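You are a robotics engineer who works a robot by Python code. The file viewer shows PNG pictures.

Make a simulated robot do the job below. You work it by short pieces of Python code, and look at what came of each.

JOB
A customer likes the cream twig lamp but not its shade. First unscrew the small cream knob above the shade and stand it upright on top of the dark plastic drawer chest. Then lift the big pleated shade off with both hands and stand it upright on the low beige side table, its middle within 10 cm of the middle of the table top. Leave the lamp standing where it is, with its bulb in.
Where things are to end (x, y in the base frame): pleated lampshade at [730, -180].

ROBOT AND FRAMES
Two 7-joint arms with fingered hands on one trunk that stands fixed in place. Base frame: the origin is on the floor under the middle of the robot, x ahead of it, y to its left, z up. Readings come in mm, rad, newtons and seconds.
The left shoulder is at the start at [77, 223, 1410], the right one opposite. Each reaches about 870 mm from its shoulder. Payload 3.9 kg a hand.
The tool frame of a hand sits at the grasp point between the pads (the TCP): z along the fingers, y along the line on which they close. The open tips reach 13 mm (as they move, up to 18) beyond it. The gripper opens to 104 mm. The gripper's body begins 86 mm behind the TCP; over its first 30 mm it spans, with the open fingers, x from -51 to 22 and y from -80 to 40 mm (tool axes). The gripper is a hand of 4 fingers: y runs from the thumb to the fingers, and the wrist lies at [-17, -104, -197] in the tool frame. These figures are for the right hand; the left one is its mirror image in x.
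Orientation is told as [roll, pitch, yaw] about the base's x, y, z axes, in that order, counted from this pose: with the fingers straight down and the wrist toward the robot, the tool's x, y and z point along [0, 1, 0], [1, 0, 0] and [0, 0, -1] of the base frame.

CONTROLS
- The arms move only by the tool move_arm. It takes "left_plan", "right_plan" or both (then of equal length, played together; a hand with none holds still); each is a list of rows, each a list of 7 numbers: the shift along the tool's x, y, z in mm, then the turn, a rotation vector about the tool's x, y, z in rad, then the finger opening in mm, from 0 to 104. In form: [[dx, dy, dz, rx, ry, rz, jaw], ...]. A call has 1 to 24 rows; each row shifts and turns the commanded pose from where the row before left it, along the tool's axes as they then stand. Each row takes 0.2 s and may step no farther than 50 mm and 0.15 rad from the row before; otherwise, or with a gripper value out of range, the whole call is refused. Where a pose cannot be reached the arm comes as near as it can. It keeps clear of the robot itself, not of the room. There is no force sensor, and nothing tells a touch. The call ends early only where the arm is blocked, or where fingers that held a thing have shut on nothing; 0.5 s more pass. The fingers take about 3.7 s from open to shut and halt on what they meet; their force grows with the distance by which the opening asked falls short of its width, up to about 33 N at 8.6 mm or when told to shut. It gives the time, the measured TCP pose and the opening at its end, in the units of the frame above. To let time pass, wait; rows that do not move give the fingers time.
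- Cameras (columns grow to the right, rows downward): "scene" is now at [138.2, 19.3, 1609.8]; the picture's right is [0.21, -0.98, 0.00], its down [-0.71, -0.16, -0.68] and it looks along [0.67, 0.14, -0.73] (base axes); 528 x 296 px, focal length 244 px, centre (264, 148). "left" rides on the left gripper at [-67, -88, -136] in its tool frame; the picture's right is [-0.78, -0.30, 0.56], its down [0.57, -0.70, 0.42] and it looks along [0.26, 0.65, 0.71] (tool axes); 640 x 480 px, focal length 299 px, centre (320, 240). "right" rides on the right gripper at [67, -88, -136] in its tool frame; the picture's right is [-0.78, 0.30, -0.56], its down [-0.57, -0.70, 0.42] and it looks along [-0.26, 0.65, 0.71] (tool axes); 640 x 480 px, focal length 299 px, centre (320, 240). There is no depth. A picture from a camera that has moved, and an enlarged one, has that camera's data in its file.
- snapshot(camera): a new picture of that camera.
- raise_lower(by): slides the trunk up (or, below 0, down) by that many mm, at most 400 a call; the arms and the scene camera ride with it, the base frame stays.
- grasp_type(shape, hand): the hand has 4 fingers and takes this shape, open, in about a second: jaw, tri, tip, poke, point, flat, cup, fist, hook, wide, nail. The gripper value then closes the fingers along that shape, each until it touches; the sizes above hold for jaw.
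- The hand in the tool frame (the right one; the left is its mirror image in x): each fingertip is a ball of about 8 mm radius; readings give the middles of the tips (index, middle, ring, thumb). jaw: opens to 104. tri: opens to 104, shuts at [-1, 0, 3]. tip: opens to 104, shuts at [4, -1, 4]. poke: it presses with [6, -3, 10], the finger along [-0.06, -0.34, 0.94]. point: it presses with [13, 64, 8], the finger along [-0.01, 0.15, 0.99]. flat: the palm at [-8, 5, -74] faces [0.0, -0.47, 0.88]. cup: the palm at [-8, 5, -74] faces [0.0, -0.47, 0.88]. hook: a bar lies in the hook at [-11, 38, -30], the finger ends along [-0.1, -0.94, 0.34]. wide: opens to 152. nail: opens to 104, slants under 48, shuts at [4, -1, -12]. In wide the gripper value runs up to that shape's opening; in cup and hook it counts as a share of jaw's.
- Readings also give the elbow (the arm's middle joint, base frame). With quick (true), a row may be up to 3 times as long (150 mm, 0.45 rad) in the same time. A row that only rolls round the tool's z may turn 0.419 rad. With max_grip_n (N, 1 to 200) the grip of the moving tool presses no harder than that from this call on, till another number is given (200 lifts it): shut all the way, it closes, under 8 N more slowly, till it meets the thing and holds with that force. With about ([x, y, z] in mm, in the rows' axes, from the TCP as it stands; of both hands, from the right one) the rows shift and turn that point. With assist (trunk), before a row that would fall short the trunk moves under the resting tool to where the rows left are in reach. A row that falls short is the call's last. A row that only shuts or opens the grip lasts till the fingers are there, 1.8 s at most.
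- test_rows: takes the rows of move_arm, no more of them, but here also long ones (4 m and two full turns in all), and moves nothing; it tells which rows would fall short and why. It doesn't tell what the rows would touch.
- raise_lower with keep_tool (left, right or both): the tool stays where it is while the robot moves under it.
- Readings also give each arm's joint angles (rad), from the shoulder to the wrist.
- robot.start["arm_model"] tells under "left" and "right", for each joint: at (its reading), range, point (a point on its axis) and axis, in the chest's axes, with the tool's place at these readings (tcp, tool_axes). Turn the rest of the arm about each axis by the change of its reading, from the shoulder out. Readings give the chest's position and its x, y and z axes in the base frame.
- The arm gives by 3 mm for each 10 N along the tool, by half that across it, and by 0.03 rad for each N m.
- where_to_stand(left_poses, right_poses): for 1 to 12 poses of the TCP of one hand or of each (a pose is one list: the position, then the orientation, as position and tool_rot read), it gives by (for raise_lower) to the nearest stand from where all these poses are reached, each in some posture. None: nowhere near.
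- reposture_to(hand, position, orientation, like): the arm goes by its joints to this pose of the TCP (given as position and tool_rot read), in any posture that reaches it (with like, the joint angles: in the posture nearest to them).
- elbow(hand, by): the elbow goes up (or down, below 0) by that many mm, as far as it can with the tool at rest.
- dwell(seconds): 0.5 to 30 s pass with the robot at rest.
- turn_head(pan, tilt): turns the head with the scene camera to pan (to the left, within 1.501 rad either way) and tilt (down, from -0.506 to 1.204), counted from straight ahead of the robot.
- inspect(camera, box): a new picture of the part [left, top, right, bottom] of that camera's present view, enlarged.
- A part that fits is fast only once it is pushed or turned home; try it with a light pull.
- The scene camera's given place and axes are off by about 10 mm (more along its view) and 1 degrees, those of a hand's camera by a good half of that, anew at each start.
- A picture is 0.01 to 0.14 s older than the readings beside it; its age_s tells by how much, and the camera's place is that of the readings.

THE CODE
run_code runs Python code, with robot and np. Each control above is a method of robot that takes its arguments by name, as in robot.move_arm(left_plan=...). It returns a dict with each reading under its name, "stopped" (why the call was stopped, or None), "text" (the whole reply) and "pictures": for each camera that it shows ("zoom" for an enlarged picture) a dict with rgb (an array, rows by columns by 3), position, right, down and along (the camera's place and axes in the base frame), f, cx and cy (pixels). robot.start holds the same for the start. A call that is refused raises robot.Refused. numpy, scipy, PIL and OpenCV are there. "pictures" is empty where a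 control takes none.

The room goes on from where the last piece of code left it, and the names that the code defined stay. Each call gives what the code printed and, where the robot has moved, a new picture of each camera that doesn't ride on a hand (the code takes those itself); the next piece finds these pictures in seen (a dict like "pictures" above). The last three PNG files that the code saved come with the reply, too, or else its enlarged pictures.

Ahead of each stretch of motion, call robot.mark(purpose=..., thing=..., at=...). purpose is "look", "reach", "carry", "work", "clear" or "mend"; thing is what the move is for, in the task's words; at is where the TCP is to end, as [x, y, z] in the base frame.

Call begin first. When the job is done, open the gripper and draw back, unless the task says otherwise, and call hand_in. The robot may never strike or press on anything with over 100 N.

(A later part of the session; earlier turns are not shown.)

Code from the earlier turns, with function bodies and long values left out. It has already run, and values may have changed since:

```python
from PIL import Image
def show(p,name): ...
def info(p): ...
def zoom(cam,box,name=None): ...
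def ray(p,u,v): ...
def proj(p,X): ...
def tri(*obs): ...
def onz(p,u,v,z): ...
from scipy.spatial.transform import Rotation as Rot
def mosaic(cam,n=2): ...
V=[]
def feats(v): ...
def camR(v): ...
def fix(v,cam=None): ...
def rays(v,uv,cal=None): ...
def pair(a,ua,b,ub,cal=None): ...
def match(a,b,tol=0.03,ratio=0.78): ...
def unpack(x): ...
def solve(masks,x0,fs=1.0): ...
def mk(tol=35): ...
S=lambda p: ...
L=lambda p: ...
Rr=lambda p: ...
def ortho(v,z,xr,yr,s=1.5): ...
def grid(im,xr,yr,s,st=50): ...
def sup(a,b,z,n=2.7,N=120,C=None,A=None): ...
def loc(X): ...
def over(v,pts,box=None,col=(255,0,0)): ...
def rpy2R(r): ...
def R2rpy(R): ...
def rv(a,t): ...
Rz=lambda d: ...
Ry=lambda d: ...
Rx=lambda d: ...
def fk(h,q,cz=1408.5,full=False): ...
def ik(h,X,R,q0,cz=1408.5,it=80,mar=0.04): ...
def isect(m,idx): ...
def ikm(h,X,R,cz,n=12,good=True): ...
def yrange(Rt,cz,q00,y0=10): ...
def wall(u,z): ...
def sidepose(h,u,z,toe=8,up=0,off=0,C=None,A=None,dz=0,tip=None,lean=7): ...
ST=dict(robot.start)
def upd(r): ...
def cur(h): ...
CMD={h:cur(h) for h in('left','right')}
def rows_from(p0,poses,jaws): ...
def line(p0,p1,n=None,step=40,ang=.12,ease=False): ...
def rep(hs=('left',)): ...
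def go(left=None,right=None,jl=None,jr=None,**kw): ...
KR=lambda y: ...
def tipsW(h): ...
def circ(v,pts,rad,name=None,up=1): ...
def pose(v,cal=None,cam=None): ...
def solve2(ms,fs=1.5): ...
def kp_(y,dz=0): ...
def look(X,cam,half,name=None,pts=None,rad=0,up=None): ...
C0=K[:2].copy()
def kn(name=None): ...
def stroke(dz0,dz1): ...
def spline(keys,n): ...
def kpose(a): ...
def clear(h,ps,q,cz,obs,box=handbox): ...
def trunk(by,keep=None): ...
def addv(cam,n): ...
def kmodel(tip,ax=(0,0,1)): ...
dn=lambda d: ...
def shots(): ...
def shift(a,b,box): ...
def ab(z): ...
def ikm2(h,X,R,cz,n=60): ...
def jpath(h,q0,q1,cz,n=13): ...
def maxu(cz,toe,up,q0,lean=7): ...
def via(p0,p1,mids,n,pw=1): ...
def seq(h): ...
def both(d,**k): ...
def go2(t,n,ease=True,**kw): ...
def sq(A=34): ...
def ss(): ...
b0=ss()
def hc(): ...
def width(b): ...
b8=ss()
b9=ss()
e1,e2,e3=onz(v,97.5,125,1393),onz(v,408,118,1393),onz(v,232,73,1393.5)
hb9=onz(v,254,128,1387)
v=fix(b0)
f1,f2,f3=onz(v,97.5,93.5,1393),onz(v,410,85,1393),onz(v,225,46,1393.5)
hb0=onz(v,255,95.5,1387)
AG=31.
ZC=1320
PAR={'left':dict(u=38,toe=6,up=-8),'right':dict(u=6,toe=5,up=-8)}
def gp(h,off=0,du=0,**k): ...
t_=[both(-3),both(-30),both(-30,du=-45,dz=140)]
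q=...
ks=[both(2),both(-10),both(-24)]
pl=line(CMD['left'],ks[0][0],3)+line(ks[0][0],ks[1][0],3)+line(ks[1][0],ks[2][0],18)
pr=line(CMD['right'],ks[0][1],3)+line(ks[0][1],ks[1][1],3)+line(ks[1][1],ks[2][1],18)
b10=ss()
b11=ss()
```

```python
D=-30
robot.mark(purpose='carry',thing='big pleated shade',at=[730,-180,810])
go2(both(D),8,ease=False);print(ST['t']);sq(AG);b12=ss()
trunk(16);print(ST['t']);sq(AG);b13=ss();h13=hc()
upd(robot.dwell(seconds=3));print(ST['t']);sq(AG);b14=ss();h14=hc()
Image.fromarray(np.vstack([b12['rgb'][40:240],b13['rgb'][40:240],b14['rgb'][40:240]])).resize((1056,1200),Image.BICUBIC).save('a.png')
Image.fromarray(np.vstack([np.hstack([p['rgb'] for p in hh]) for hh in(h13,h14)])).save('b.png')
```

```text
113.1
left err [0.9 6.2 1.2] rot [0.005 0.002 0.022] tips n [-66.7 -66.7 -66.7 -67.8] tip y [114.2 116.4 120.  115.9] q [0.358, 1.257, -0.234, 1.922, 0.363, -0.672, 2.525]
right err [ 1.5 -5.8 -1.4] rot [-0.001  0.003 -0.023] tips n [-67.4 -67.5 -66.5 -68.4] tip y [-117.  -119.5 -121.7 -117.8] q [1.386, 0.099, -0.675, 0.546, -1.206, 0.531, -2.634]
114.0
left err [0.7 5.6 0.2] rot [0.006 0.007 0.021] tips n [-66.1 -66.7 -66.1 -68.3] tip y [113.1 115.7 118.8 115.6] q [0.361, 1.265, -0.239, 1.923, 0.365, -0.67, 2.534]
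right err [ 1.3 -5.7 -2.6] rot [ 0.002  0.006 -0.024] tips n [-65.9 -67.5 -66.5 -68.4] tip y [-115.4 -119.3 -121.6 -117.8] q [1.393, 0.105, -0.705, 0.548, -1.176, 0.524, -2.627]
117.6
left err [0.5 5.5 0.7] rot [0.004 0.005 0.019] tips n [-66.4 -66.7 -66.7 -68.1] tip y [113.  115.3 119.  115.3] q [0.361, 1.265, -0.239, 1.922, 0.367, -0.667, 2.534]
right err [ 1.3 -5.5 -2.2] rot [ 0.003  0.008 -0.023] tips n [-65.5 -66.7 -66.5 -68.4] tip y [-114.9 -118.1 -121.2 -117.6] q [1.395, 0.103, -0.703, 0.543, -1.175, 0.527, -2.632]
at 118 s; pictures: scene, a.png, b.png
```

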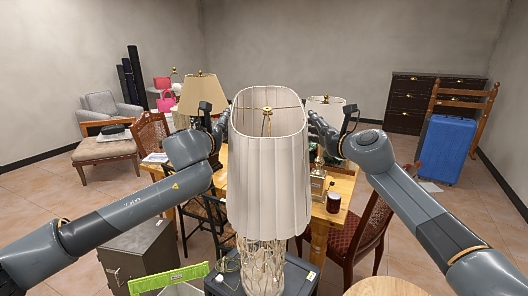

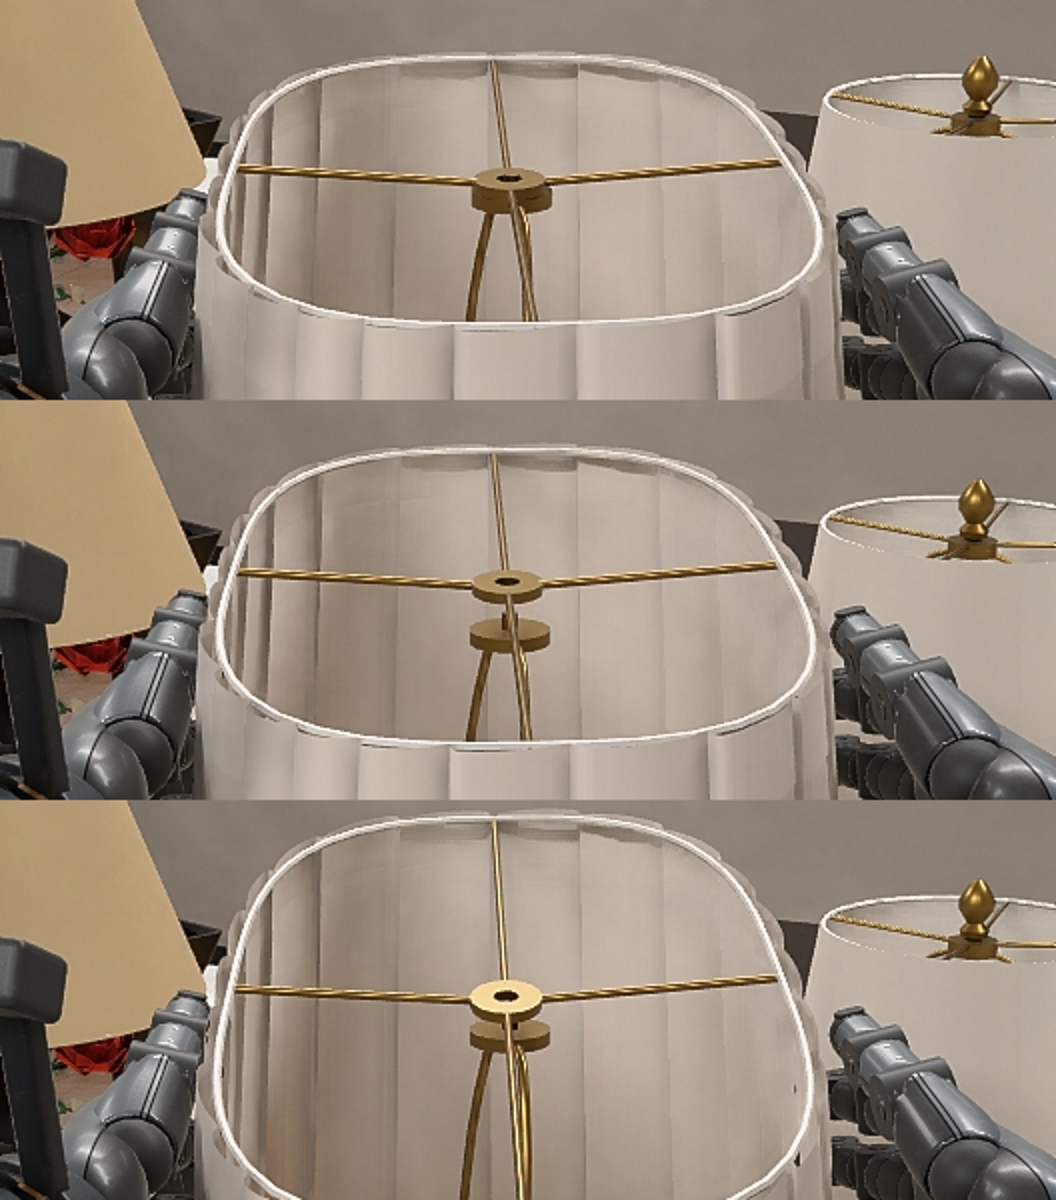

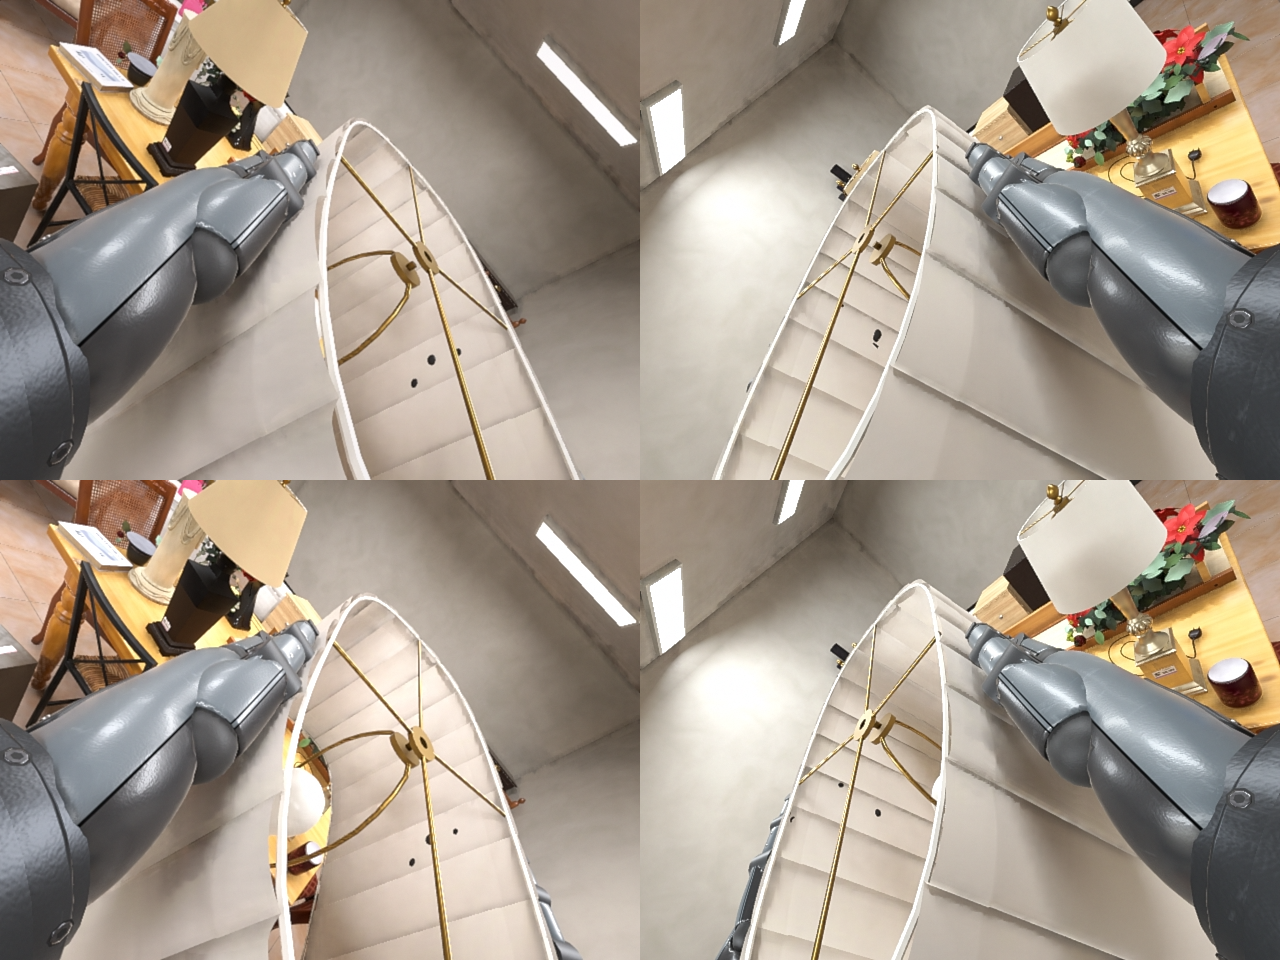

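```python
def shadepose(hh,b,Lp,Rp,Sp):
    P=[tri((fix(hh[0]),*l),(fix(hh[1]),*r),(fix(b),*s_)) for l,r,s_ in zip(Lp,Rp,Sp)]
    print(P);hub,le,far,ri=[p[0] for p in P]
    ey=(le-ri)/np.linalg.norm(le-ri);c=(le+ri)/2;ex=far-c;ex-=ey*(ex@ey);ex/=np.linalg.norm(ex);Rm=np.stack([ex,ey,np.cross(ex,ey)],1)
    print('c',c,'rpy',Rot.from_matrix(Rm).as_euler('xyz',degrees=True).round(1),'w',np.linalg.norm(le-ri).round(1))
    for h in('left','right'):print(h,((tipsW(h)-c)@Rm).round().tolist())
    return c,Rm
c13=shadepose(h13,b13,[(427,257),(343,158),(411,166),(506,326)],[(225,241),(159,297),(243,150),(293,152)],[(253.5,130.5),(118,125.5),(246.5,67),(387,123)])
c14=shadepose(h14,b14,[(423,263),(334,162),(421,151),(502,332)],[(227,245),(154,303),(235,146),(298,157)],[(253,138),(117.5,134),(247,50.5),(387.5,129)])
b15=ss();print(np.abs(b15['rgb'].astype(int)-b14['rgb']).mean(),shift(b14,b15,(225,120,285,160)),shift(b14,b15,(200,35,300,70)))
show(zoom('scene',[80,76,473,296]),'a.png')
```

```text
[(array([ 763.8,  331. , 1402.7]), [0.8, 0.6, 0.4]), (array([ 719.4,  414.3, 1408.4]), [2.3, 2.2, 2.7]), (array([ 918.3,  410.9, 1419.6]), [0.6, 4.6, 4.1]), (array([ 806.2,  247.2, 1410.2]), [1.2, 3.0, 2.4])]
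c [ 762.8   330.75 1409.3 ] rpy [-0.5 -3.4 27.5] w 188.3
left [[27.0, 114.0, -44.0], [32.0, 117.0, -74.0], [17.0, 120.0, -99.0], [-12.0, 113.0, -11.0]]
right [[8.0, -115.0, -50.0], [15.0, -118.0, -79.0], [-0.0, -122.0, -104.0], [-30.0, -121.0, -16.0]]
[(array([ 759.3,  328.8, 1399.7]), [0.6, 1.3, 1.3]), (array([ 711.2,  411.5, 1406.7]), [2.0, 5.0, 3.4]), (array([ 916.5,  413.3, 1434.2]), [5.7, 0.4, 5.4]), (array([ 801.8,  245.3, 1406.8]), [0.7, 2.5, 2.3])]
c [ 756.5   328.4  1406.75] rpy [-0.  -8.6 28.6] w 189.3
left [[32.0, 112.0, -47.0], [35.0, 115.0, -76.0], [17.0, 118.0, -100.0], [-4.0, 113.0, -10.0]]
right [[8.0, -117.0, -47.0], [12.0, -120.0, -77.0], [-5.0, -123.0, -101.0], [-26.0, -121.0, -11.0]]
0.7949128105378105 [-0.    0.01  1.  ] [0.   0.01 1.  ]
at 118 s; pictures: a.png
```

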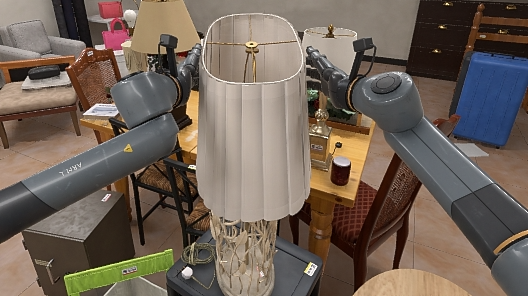

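```python
D=-32
go2(both(D,dz=16),2,ease=False)
print(ST['trunk travel left (down, up)'])
trunk(144);print(ST['t']);sq(AG);b16=ss();h16=hc()
Image.fromarray(np.vstack([b14['rgb'],b16['rgb']])).save('a.png')
Image.fromarray(np.vstack([np.hstack([p['rgb'] for p in hh]) for hh in(h14,h16)])).save('b.png')
```

```text
[-792.0, 148.0]
121.0
left err [0.9 5.9 0.6] rot [0.001 0.005 0.018] tips n [-67.  -69.  -67.5 -68.2] tip y [111.9 116.  118.  114.2] q [0.365, 1.253, -0.241, 1.92, 0.36, -0.67, 2.531]
right err [ 3.  -6.7 -2.3] rot [ 0.003  0.01  -0.024] tips n [-66.5 -66.6 -66.5 -68.4] tip y [-115.1 -117.4 -120.5 -116.9] q [1.389, 0.094, -0.679, 0.539, -1.206, 0.531, -2.627]
at 121 s; pictures: scene, a.png, b.png
```

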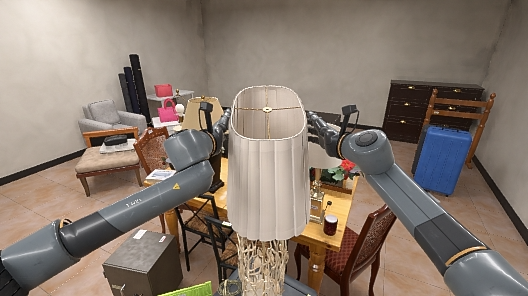

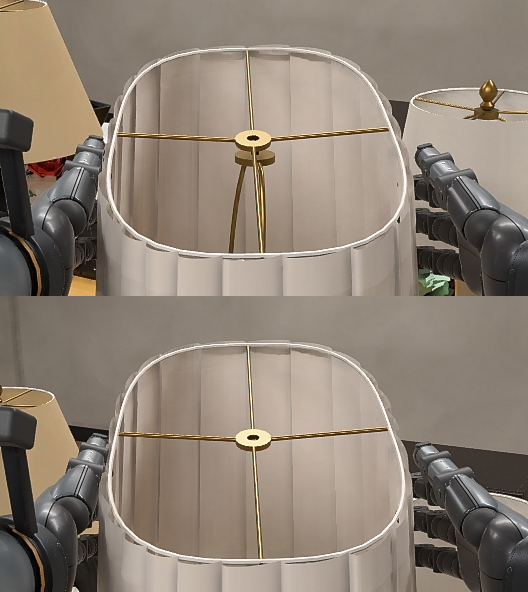

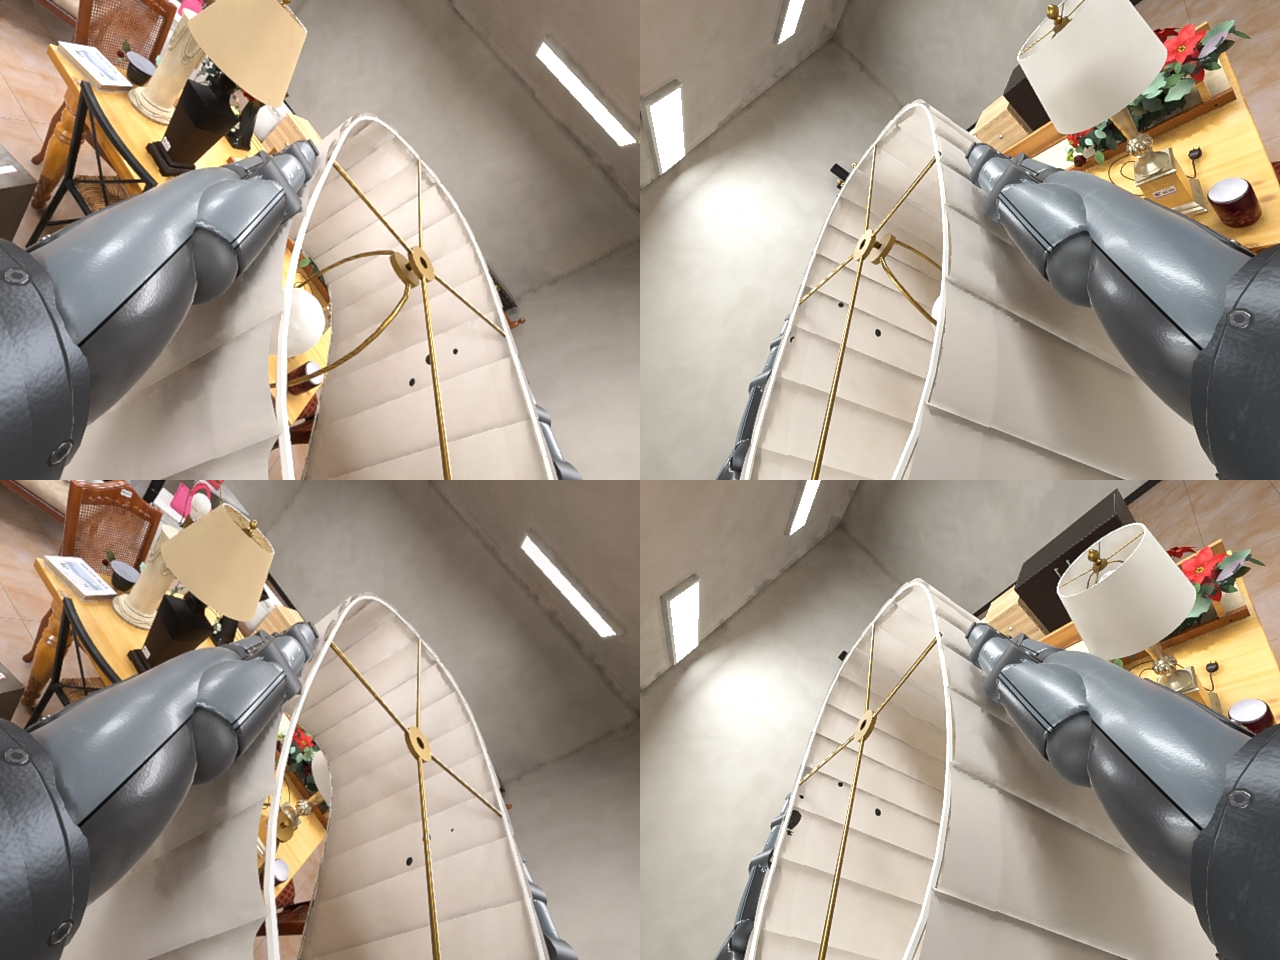

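```python
D=-33.5
t1=both(D,du=-48,dz=310)
pl=line(CMD['left'],t1[0],9,ease=True);pr=line(CMD['right'],t1[1],9,ease=True)
C1=C0+(Rz(AG)@[-48,0,0])[:2];C2=np.array([722.,-180.]);A2=3
def carry(n,D0,D1):
    s=np.arange(1,n+1)/n;s=.3*s+.7*(.5-.5*np.cos(np.pi*s))
    return [both(D0+(D1-D0)*a,C=C1+(C2-C1)*a,A=AG+(A2-AG)*a,dz=310-70*max(0,(a-.72)/.28)**1.5) for a in s]
cr=carry(22,D,-35)
tx=robot.test_rows(left_plan=rows_from(CMD['left'],pl+[c[0] for c in cr[1::2]],104),right_plan=rows_from(CMD['right'],pr+[c[1] for c in cr[1::2]],104))['text'];print(tx)
assert tx.startswith('every')
go(pl,pr,104,104);print(ST['t']);sq(AG);h17=hc()
show(zoom('scene',[132,60,396,208]),'a.png')
Image.fromarray(np.vstack([np.hstack([p['rgb'] for p in hh]) for hh in(h16,h17)])).save('b.png')
```

```text
every row is in reach
left fingertips at the last pose, as now bent (base frame): [[745.0, -75.0, 1591.0], [752.0, -73.0, 1562.0], [738.0, -70.0, 1536.0], [704.0, -76.0, 1621.0]]
right fingertips at the last pose, as now bent (base frame): [[726.0, -284.0, 1588.0], [734.0, -287.0, 1559.0], [720.0, -291.0, 1533.0], [685.0, -289.0, 1619.0]]
123.7
left err [1.6 5.  2.5] rot [0.004 0.005 0.023] tips n [-66.1 -67.  -66.3 -68.3] tip y [108.9 112.1 115.  111.7] q [0.634, 1.496, -0.188, 2.025, 0.757, -0.911, 2.47]
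right err [ 2.5 -8.2 -2.6] rot [ 0.003  0.01  -0.027] tips n [-65.8 -66.6 -66.5 -68.4] tip y [-114.6 -117.6 -120.8 -117. ] q [1.588, 0.349, -0.785, 0.789, -1.328, 0.635, -2.133]
at 124 s; pictures: scene, a.png, b.png
```

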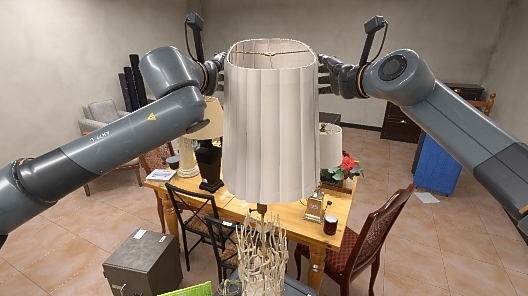

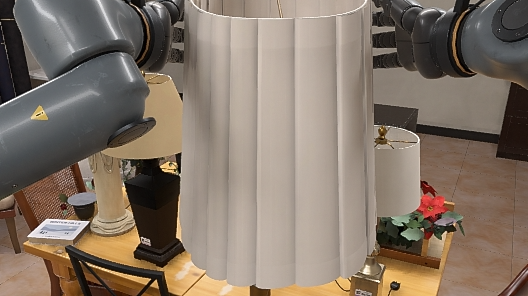

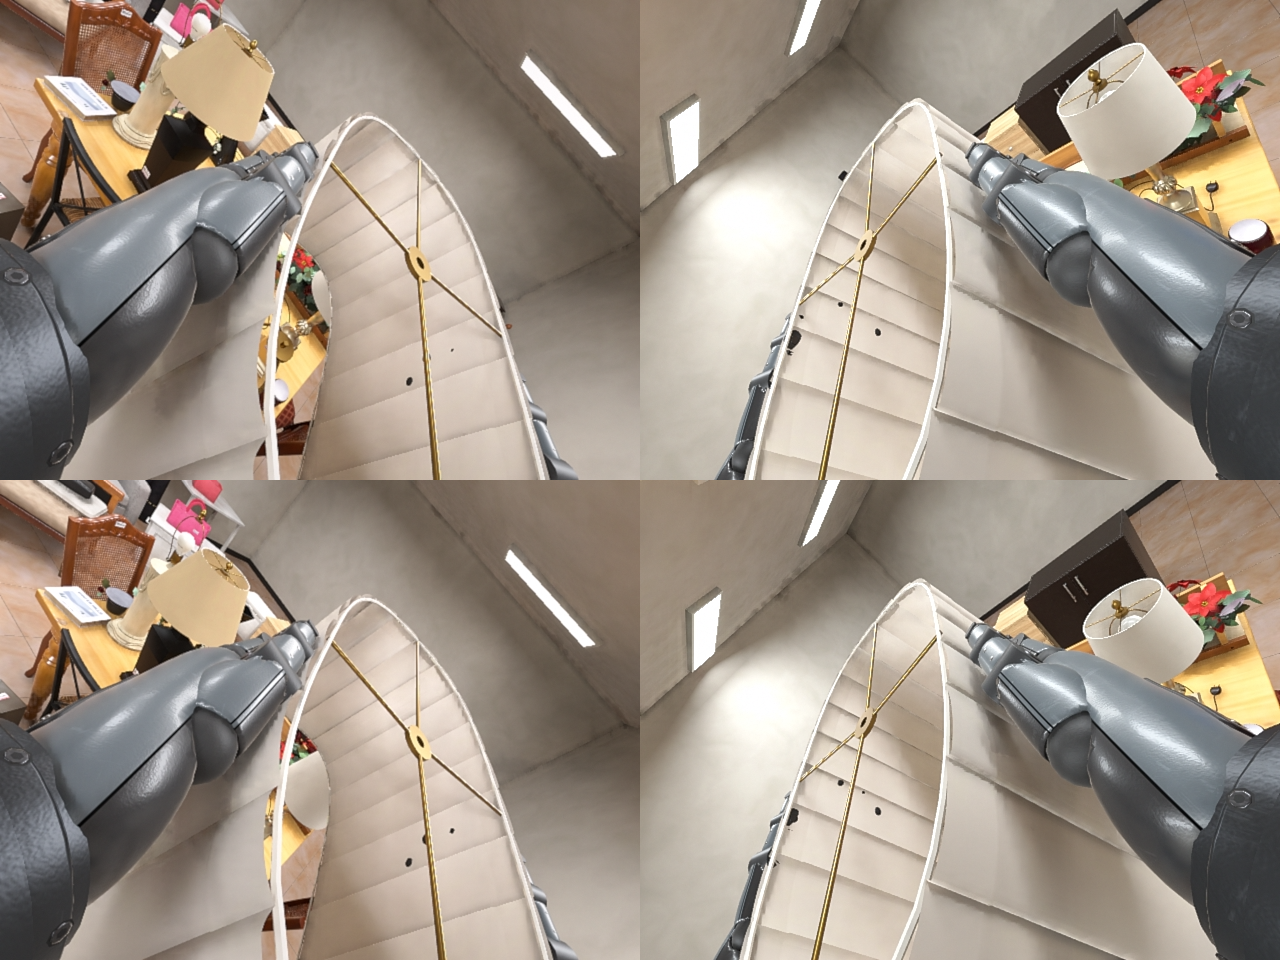

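```python
cr=carry(22,D,-34);D=-34
go([c[0] for c in cr],[c[1] for c in cr],104,104);print(ST['t']);sq(A2)
upd(robot.turn_head(pan=-0.2,tilt=0.42));h18=hc()
Image.fromarray(np.vstack([np.hstack([p['rgb'] for p in hh]) for hh in(h17,h18)])).save('b.png')
rep(('left','right'))
```

```text
128.7
left err [1.5 4.9 1.2] rot [0.003 0.003 0.022] tips n [-68.1 -66.5 -67.  -67.8] tip y [-332.5 -335.5 -325.9 -313.2] q [1.281, 0.562, -0.927, 1.747, 0.279, -1.011, 2.641]
right err [-0.4 -6.6 -2.1] rot [-0.001  0.014 -0.029] tips n [-66.1 -66.6 -66.5 -68.4] tip y [-513.8 -519.7 -515.7 -496.3] q [0.588, 1.459, -0.293, 1.658, -1.107, 0.513, -2.066]
t 130.1 stopped None chest [1.5, -1.3, 1483.7]
left [ 671.4 -132.7 1578.8] err [1.4 5.5 1.4] [0.003 0.006 0.026] w 0.0 q [1.283, 0.564, -0.927, 1.747, 0.281, -1.012, 2.639] elb [369.7, 288.0, 1452.3] 
  tips [[-16.8, 95.9, -23.1], [11.0, 105.8, -19.4], [39.0, 96.1, -24.2], [-39.8, 55.8, -46.5]]
right [ 644.  -236.5 1575.2] err [ 0.3 -6.8 -1.9] [-0.004  0.016 -0.027] w 96.0 q [0.593, 1.459, -0.295, 1.655, -1.107, 0.517, -2.066] elb [174.4, -495.5, 1483.3] 
  tips [[16.3, 94.9, -23.7], [-11.4, 105.0, -18.6], [-38.7, 95.9, -22.6], [40.3, 56.6, -47.3]]
at 130 s; pictures: scene, b.png
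```

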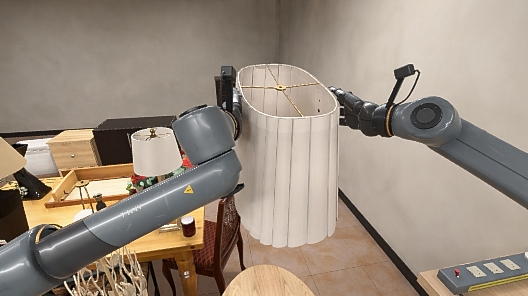

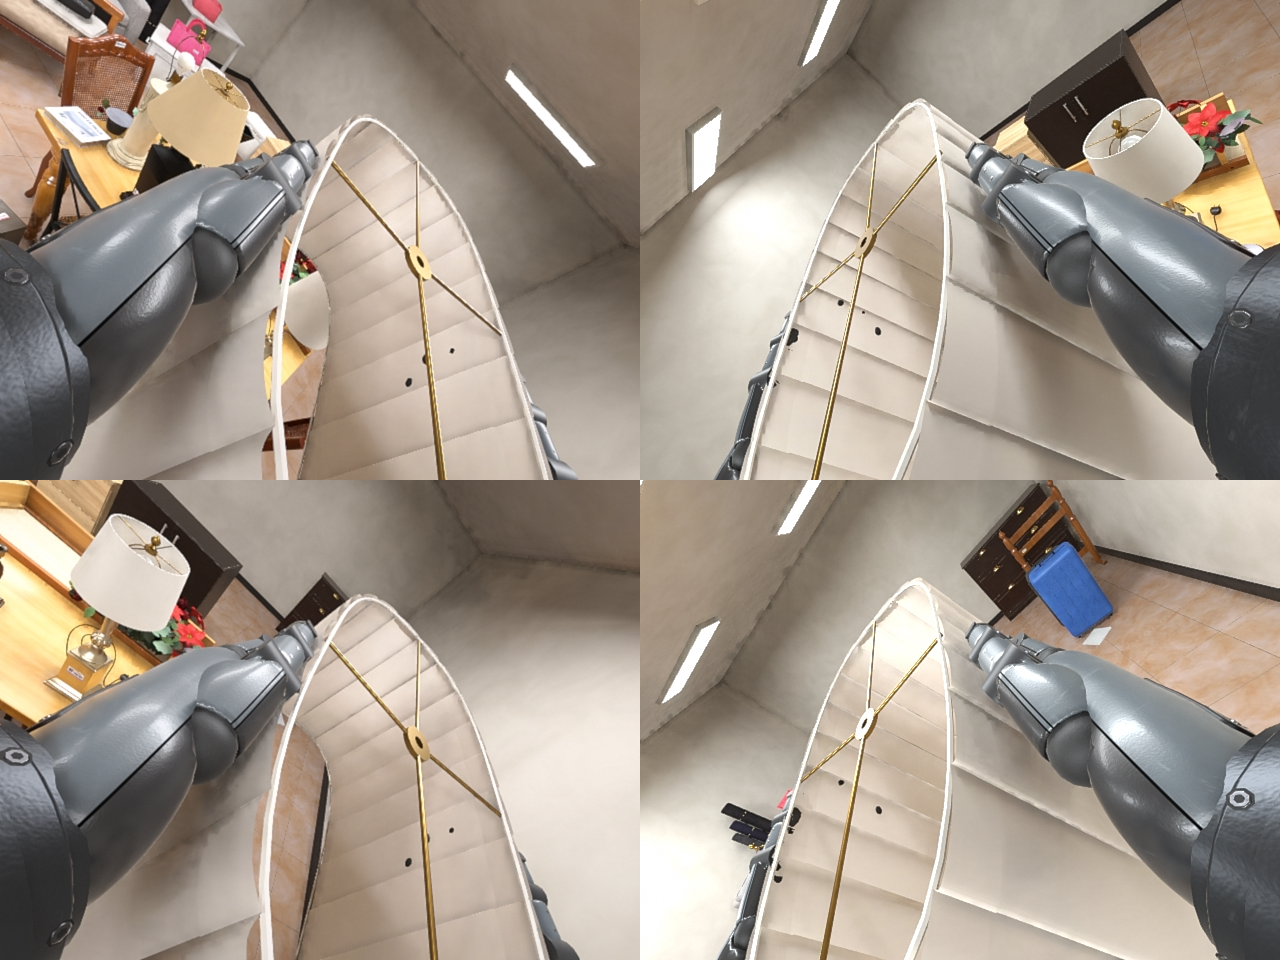

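```python
ch=tri((fix(V[2]),557,348),(fix(V[11]),632,250));print('chair',ch)
assert ch[0][0]>1045
trunk(-330);print(ST['t']);sq(A2)
assert not ST['stopped']
trunk(-310);print(ST['t']);sq(A2);h19=hc()
Image.fromarray(np.vstack([np.hstack([p['rgb'] for p in hh]) for hh in(h18,h19)])).save('b.png')
b19=zoom('scene',[220,54,352,128],'a.png');b19['cam']='scene'
rep(('left','right'))
```

```text
chair (array([1192. ,   -8.6,  963.3]), [1.1, 1.1])
134.8
left err [-1.6  6.2  1.2] rot [0.003 0.005 0.022] tips n [-66.3 -66.9 -67.3 -68.2] tip y [-331.4 -332.6 -322.4 -310. ] q [1.279, 0.564, -0.929, 1.749, 0.278, -1.011, 2.642]
right err [ 0.3 -6.1 -2.2] rot [-0.001  0.015 -0.026] tips n [-66.6 -67.1 -67.  -68.4] tip y [-513.9 -519.7 -515.7 -496.2] q [0.588, 1.459, -0.295, 1.658, -1.105, 0.511, -2.068]
139.4
left err [0.8 5.2 1.4] rot [0.005 0.008 0.026] tips n [-66.  -65.1 -65.7 -66.8] tip y [-333.2 -335.9 -324.9 -313.5] q [1.281, 0.564, -0.929, 1.747, 0.279, -1.014, 2.642]
right err [ 0.7 -6.3 -2.6] rot [-0.002  0.015 -0.029] tips n [-66.6 -67.1 -67.  -68.4] tip y [-514.3 -520.2 -516.1 -496.5] q [0.586, 1.461, -0.297, 1.66, -1.105, 0.508, -2.066]
t 139.4 stopped None chest [0.6, 0.5, 845.7]
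left [ 670.5 -132.9  938.8] err [0.5 5.3 1.4] [0.004 0.009 0.026] w 96.0 q [1.281, 0.564, -0.929, 1.747, 0.279, -1.014, 2.642] elb [367.8, 285.4, 813.6] 
  tips [[-16.9, 94.8, -24.3], [11.5, 105.3, -17.6], [39.0, 95.5, -23.6], [-41.4, 55.9, -45.9]]
right [ 644.7 -235.9  934.5] err [ 1.  -6.2 -2.6] [-0.003  0.015 -0.029] w 96.0 q [0.586, 1.461, -0.297, 1.66, -1.105, 0.508, -2.066] elb [174.6, -498.1, 842.1] 
  tips [[17.6, 95.3, -24.7], [-11.3, 105.9, -19.6], [-39.1, 96.7, -24.4], [40.3, 56.6, -47.3]]
at 140 s; pictures: scene, b.png, a.png
```

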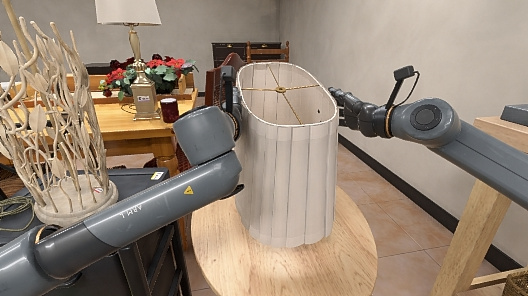

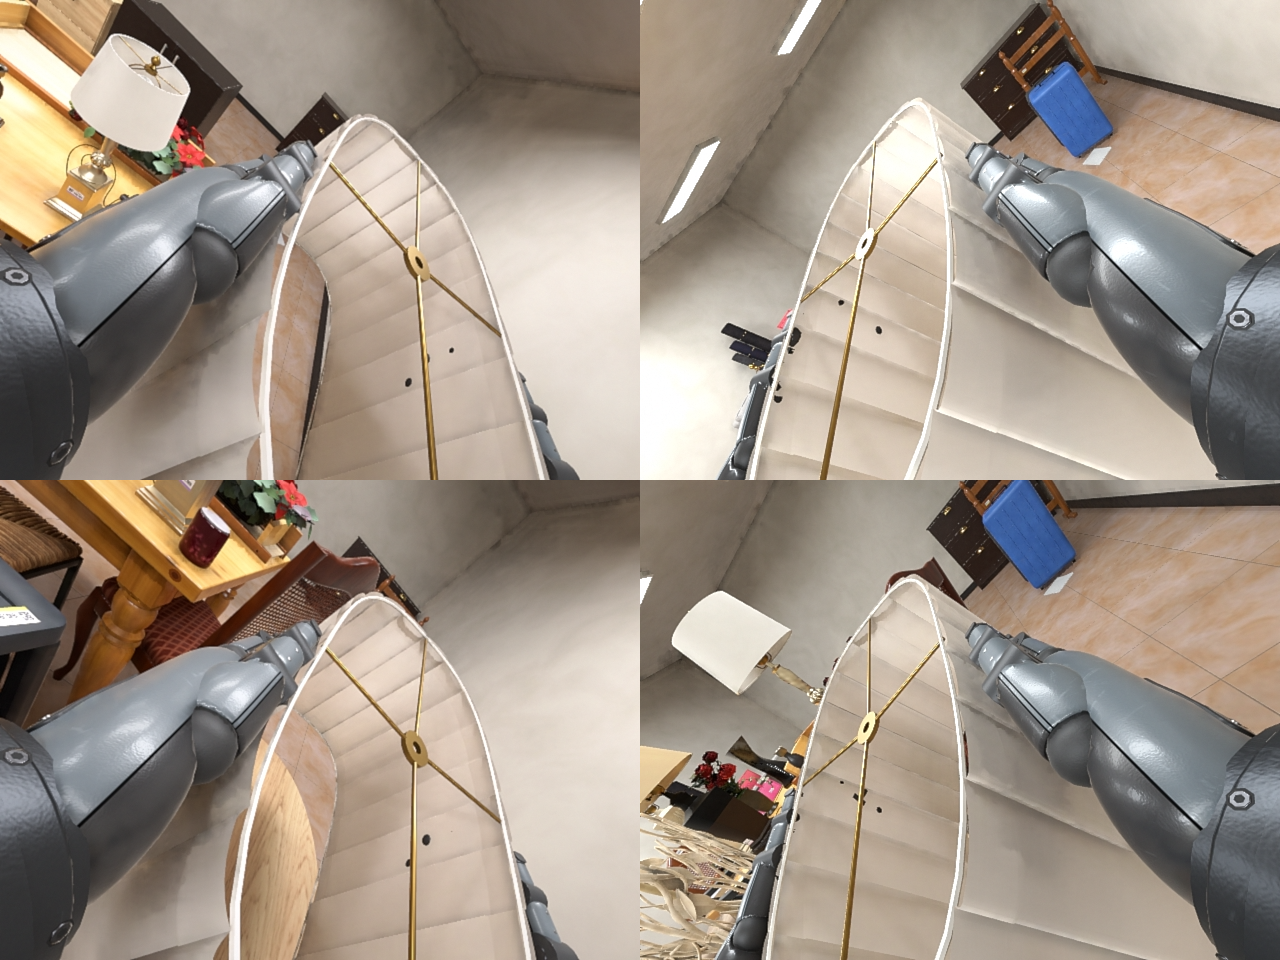

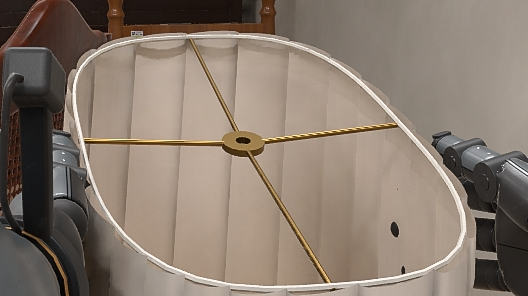

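```python
c19,R19=shadepose(h19,b19,[(416,269),(328,167),(425,160),(501,341)],[(227,247),(162,306),(230,140),(302,162)],[(243,141),(83,141),(191,38),(397,125)])
ez=R19[:,2];ax=np.cross(ez,[0,0,1]);ang=np.arcsin(np.linalg.norm(ax));Q=rv(ax,ang);print(np.degrees(ang))
rimL=sup(246,135,-267,C=np.zeros(2),A=0)
def plan_down(n,zc):
    tgt=np.array([731,-180,zc]);L_,R_=[],[]
    for i in range(1,n+1):
        s=i/n;s1=.3*s+.7*(.5-.5*np.cos(np.pi*s));s2=min(1,s1*1.15)
        Qs=rv(ax,ang*s2);c=c19+(tgt-c19)*s1
        L_.append((c+Qs@(CMD['left'][0]-c19),Qs@CMD['left'][1]));R_.append((c+Qs@(CMD['right'][0]-c19),Qs@CMD['right'][1]))
        print(round((c+rimL@(Qs@R19).T)[:,2].min()),end=' ')
    return L_,R_
pl,pr=plan_down(10,617.5+267+14)
print(robot.test_rows(left_plan=rows_from(CMD['left'],pl+[(pl[-1][0]+[0,70,-20],pl[-1][1])],104),right_plan=rows_from(CMD['right'],pr+[(pr[-1][0]+[0,-70,-20],pr[-1][1])],104))['text'])
for h,p in(('left',pl),('right',pr)):
    q=ST[h+'_joint angles']
    for a in p:q,e=ik(h,*a,q,844.5)
    print(h,q.round(2),e,fk(h,q,844.5,True)[2][[3,5]].round().ravel())
```

```text
[(array([ 707.6, -178.8,  979.9]), [2.0, 2.8, 1.6]), (array([708.4, -84.9, 984.1]), [1.7, 2.1, 2.6]), (array([ 880.2, -183.7, 1022.2]), [1.8, 1.7, 0.8]), (array([ 702.7, -271.8,  987.2]), [0.6, 1.8, 1.6])]
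c [ 705.55 -178.35  985.65] rpy [ -1.  -11.8  -1.5] w 187.0
left [[30.0, 110.0, -41.0], [31.0, 113.0, -71.0], [11.0, 116.0, -93.0], [-3.0, 108.0, -2.0]]
right [[15.0, -113.0, -45.0], [16.0, -115.0, -76.0], [-3.0, -119.0, -99.0], [-18.0, -119.0, -8.0]]
11.850521457856543
672 668 664 659 654 650 646 643 636 632 every row is in reach
left fingertips at the last pose, as now bent (base frame): [[761.0, -6.0, 838.0], [763.0, -4.0, 809.0], [744.0, 0.0, 786.0], [728.0, -7.0, 878.0]]
right fingertips at the last pose, as now bent (base frame): [[743.0, -358.0, 836.0], [745.0, -358.0, 805.0], [726.0, -362.0, 783.0], [709.0, -362.0, 874.0]]
left [ 1.24  0.53 -0.97  1.68  0.43 -0.99  2.61] 0.03254470153864438 [367. 283. 796. 516.  -7. 920.]
right [ 0.63  1.38 -0.42  1.58 -1.11  0.6  -2.04] 0.024673152756580965 [ 190. -490.  825.  502. -379.  915.]
at 140 s; pictures: scene
```

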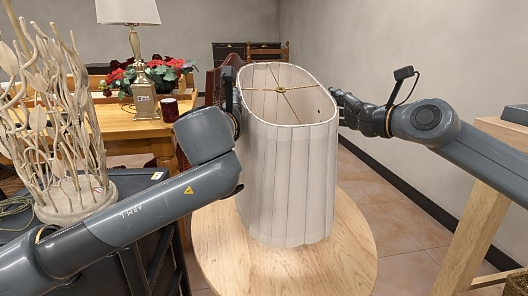

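```python
ex=lambda p:p+[(p[-1][0]-[0,0,d],p[-1][1]) for d in(5,9,13,16)]
go(ex(pl),ex(pr),104,104);print(ST['t']);sq(A2);h20=hc()
Image.fromarray(np.vstack([np.hstack([p['rgb'] for p in hh]) for hh in(h19,h20)])).save('b.png')
b20=zoom('scene',[220,84,352,158],'a.png');b20['cam']='scene'
e20=zoom('scene',[200,197,376,296],'c.png');e20['cam']='scene'
```

```text
142.8
left err [-0.4  5.6  4.7] rot [ 0.009 -0.009  0.022] tips n [-65.9 -65.7 -65.1 -67.9] tip y [-342.3 -341.  -328.7 -324.9] q [1.21, 0.536, -0.969, 1.696, 0.386, -1.007, 2.62]
right err [-1.6 -5.9 -0.8] rot [-0.006 -0.003 -0.028] tips n [-66.6 -67.1 -67.  -68.4] tip y [-522.4 -524.7 -517.8 -508.5] q [0.581, 1.395, -0.412, 1.606, -1.129, 0.562, -2.033]
at 143 s; pictures: scene, b.png, a.png, c.png
```

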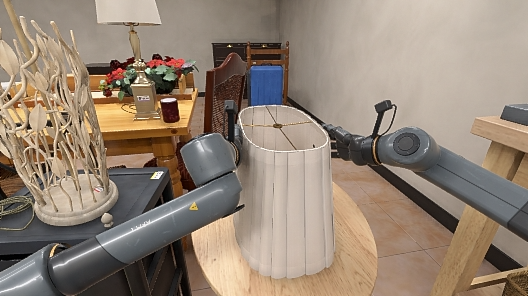

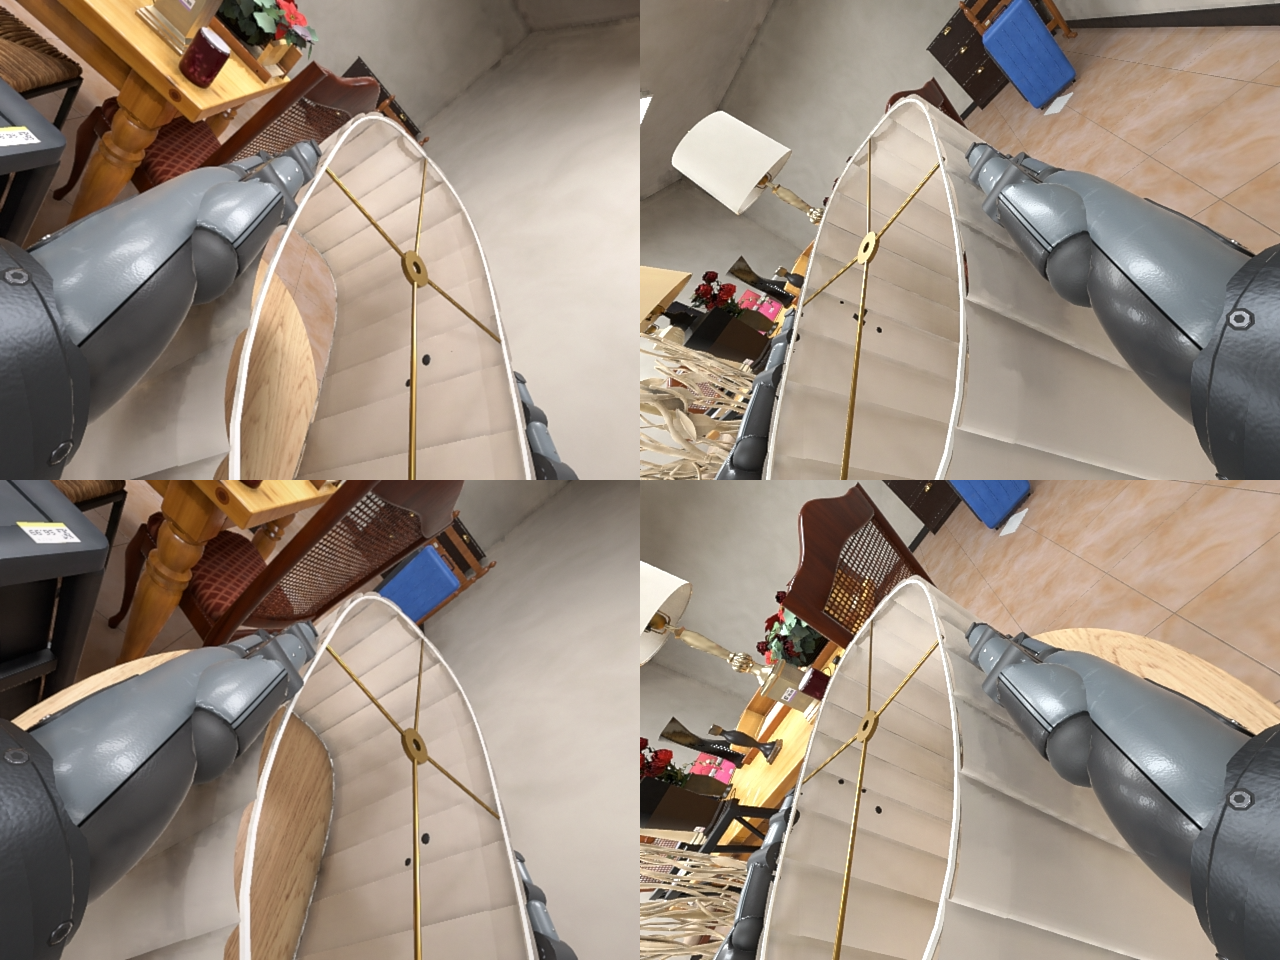

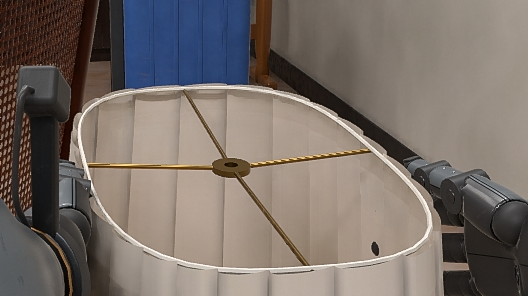

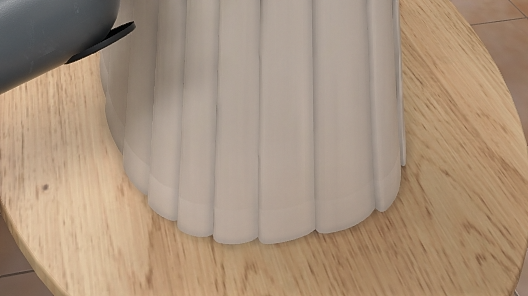

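```python
c20,R20=shadepose(h20,b20,[(416,266),(328,166),(422,159),(499,338)],[(227,246),(162,303),(231,142),(299,161)],[(231,164),(87,165),(184,90),(369,151)])
assert R20[2,2]>0.999 and c20[2]<891
robot.mark(purpose='clear',thing='big pleated shade',at=[560,-30,900])
def rel(h,o,du,dz):
    s=1 if h=='left' else -1;return CMD[h][0]+np.array([du,s*o,dz]),CMD[h][1]
steps=[(3,0,1),(7,0,2),(12,0,2),(18,0,2),(24,0,2),(31,0,2),(39,0,2),(50,-2,4),(64,-10,10),(78,-28,22),(88,-54,38),(95,-82,54),(99,-104,66),(100,-115,72)]
pl=[rel('left',*s_) for s_ in steps];pr=[rel('right',*s_) for s_ in steps]
tx=robot.test_rows(left_plan=rows_from(CMD['left'],pl,104),right_plan=rows_from(CMD['right'],pr,104))['text'];print(tx)
assert tx.startswith('every')
go(pl,pr,104,104);rep(('left','right'));h21=hc()
Image.fromarray(np.hstack([p['rgb'] for p in h21])).save('b.png')
b21=zoom('scene',[220,84,352,158],'a.png');b21['cam']='scene'
e21=zoom('scene',[0,150,176,249],'c.png');e21['cam']='scene'
```

```text
[(array([ 732.3, -179.5,  881.5]), [1.6, 2.1, 1.2]), (array([735.4, -86.5, 887.2]), [1.9, 2.6, 2.5]), (array([ 907. , -183.7,  887.4]), [1.1, 2.0, 1.0]), (array([ 727.8, -271.4,  887.4]), [0.6, 2.6, 2.0])]
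c [ 731.6  -178.95  887.3 ] rpy [-0.1 -0.  -2.4] w 185.1
left [[26.0, 110.0, -41.0], [29.0, 113.0, -71.0], [10.0, 115.0, -95.0], [-8.0, 108.0, -3.0]]
right [[14.0, -114.0, -47.0], [16.0, -116.0, -78.0], [-3.0, -120.0, -101.0], [-20.0, -120.0, -10.0]]
every row is in reach
left fingertips at the last pose, as now bent (base frame): [[647.0, 24.0, 915.0], [649.0, 27.0, 885.0], [630.0, 30.0, 862.0], [613.0, 24.0, 953.0]]
right fingertips at the last pose, as now bent (base frame): [[628.0, -388.0, 912.0], [630.0, -388.0, 882.0], [611.0, -392.0, 859.0], [594.0, -392.0, 950.0]]
t 146.8 stopped None chest [-0.4, 0.1, 842.5]
left [567.8 -36.7 917.8] err [-3.6  2.1  2.4] [-0.001 -0.001 -0.001] w 0.2 q [1.101, 0.92, -0.74, 2.272, 0.627, -1.22, 2.644] elb [317.4, 395.0, 812.0] 
  tips [[-17.1, 96.0, -24.9], [11.4, 105.3, -18.6], [39.2, 97.4, -23.4], [-40.5, 55.8, -47.2]]
right [ 543.9 -332.6  919.3] err [-1.5 -2.2  0.9] [ 0.005 -0.002 -0.003] w 96.0 q [-0.19, 1.48, 0.487, 1.716, -0.888, 0.838, -2.182] elb [75.3, -512.2, 826.4] 
  tips [[17.6, 95.3, -24.7], [-11.1, 105.1, -19.9], [-38.7, 97.5, -23.2], [40.3, 56.6, -47.3]]
at 147 s; pictures: scene, b.png, a.png, c.png
```

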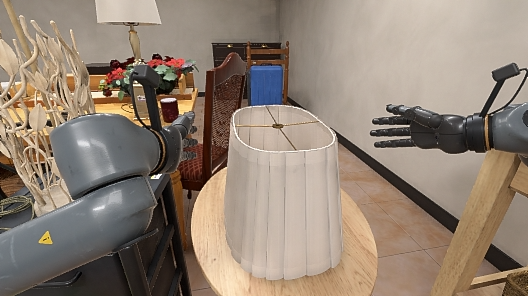

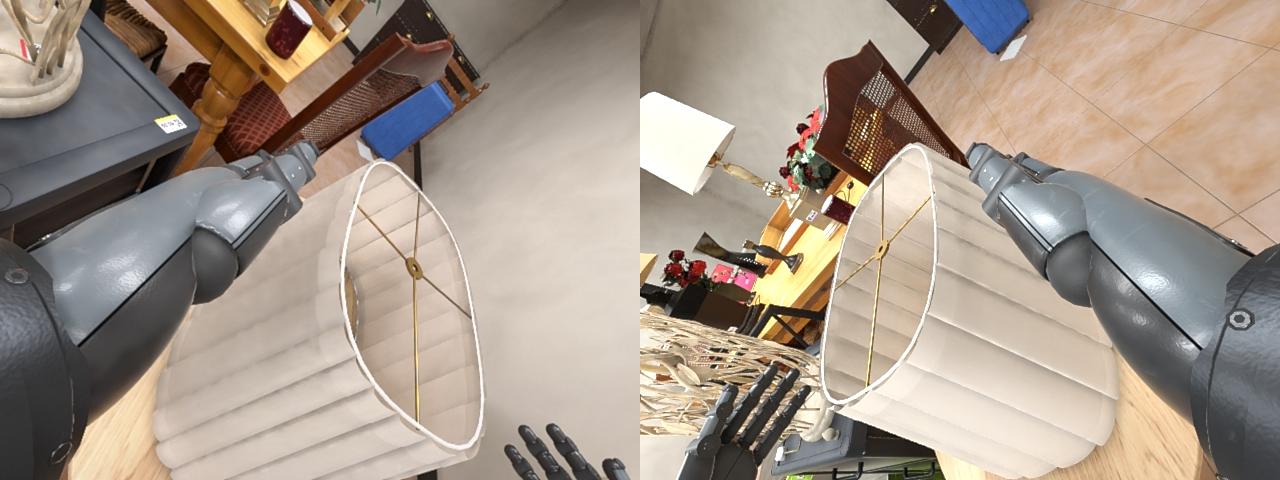

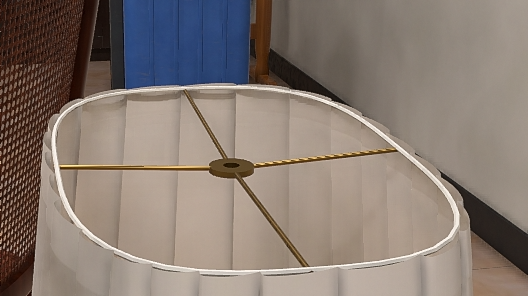

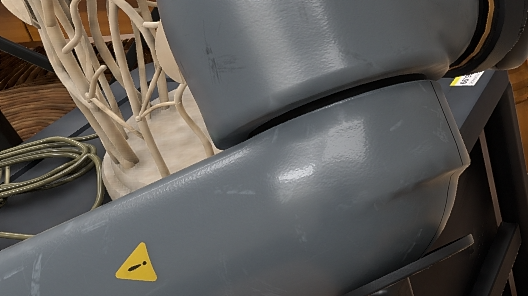

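```python
v=fix(b21);e1,e2=onz(v,59,167,887.3),onz(v,396,149,887.3)
v0=fix(b20);g1,g2=onz(v0,87,165,887.3),onz(v0,369,151,887.3)
print('width now',np.linalg.norm(e1-e2),'held',np.linalg.norm(g1-g2))
shadepose(h21,b21,[(415,267),(358,205),(419,192),(470,318)],[(242,249),(192,289),(244,176),(290,194)],[(231,164.5),(59,167),(184,90),(396,149)])
zk=zoom('right',[120,385,247,480],'a.png')
robot.mark(purpose='look',thing='cream twig lamp',at=[float(a) for a in cur('left')[0].round()])
upd(robot.turn_head(pan=0.25,tilt=0.0))
p=robot.snapshot(camera='scene')['pictures']['scene'];p['cam']='scene'
circ(p,[[*C0,1388],[*C0,730]],[10,10],'b.png',2)
```

```text
width now 220.99857465603708 held 185.06026045588504
[(array([ 731.9, -179.2,  881. ]), [0.7, 1.1, 1.1]), (array([732. , -68.3, 889.2]), [1.8, 4.2, 3.7]), (array([ 906.4, -183.7,  886.3]), [1.0, 0.6, 0.5]), (array([ 726. , -289. ,  887.4]), [2.0, 3.9, 2.0])]
c [ 729.   -178.65  888.3 ] rpy [ 0.5  0.6 -1.6] w 220.8
left [[-88.0, 202.0, 24.0], [-87.0, 204.0, -6.0], [-105.0, 207.0, -29.0], [-123.0, 201.0, 62.0]]
right [[-96.0, -211.0, 26.0], [-95.0, -213.0, -5.0], [-112.0, -216.0, -28.0], [-131.0, -218.0, 62.0]]
at 148 s; pictures: scene, a.png, b.png
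```

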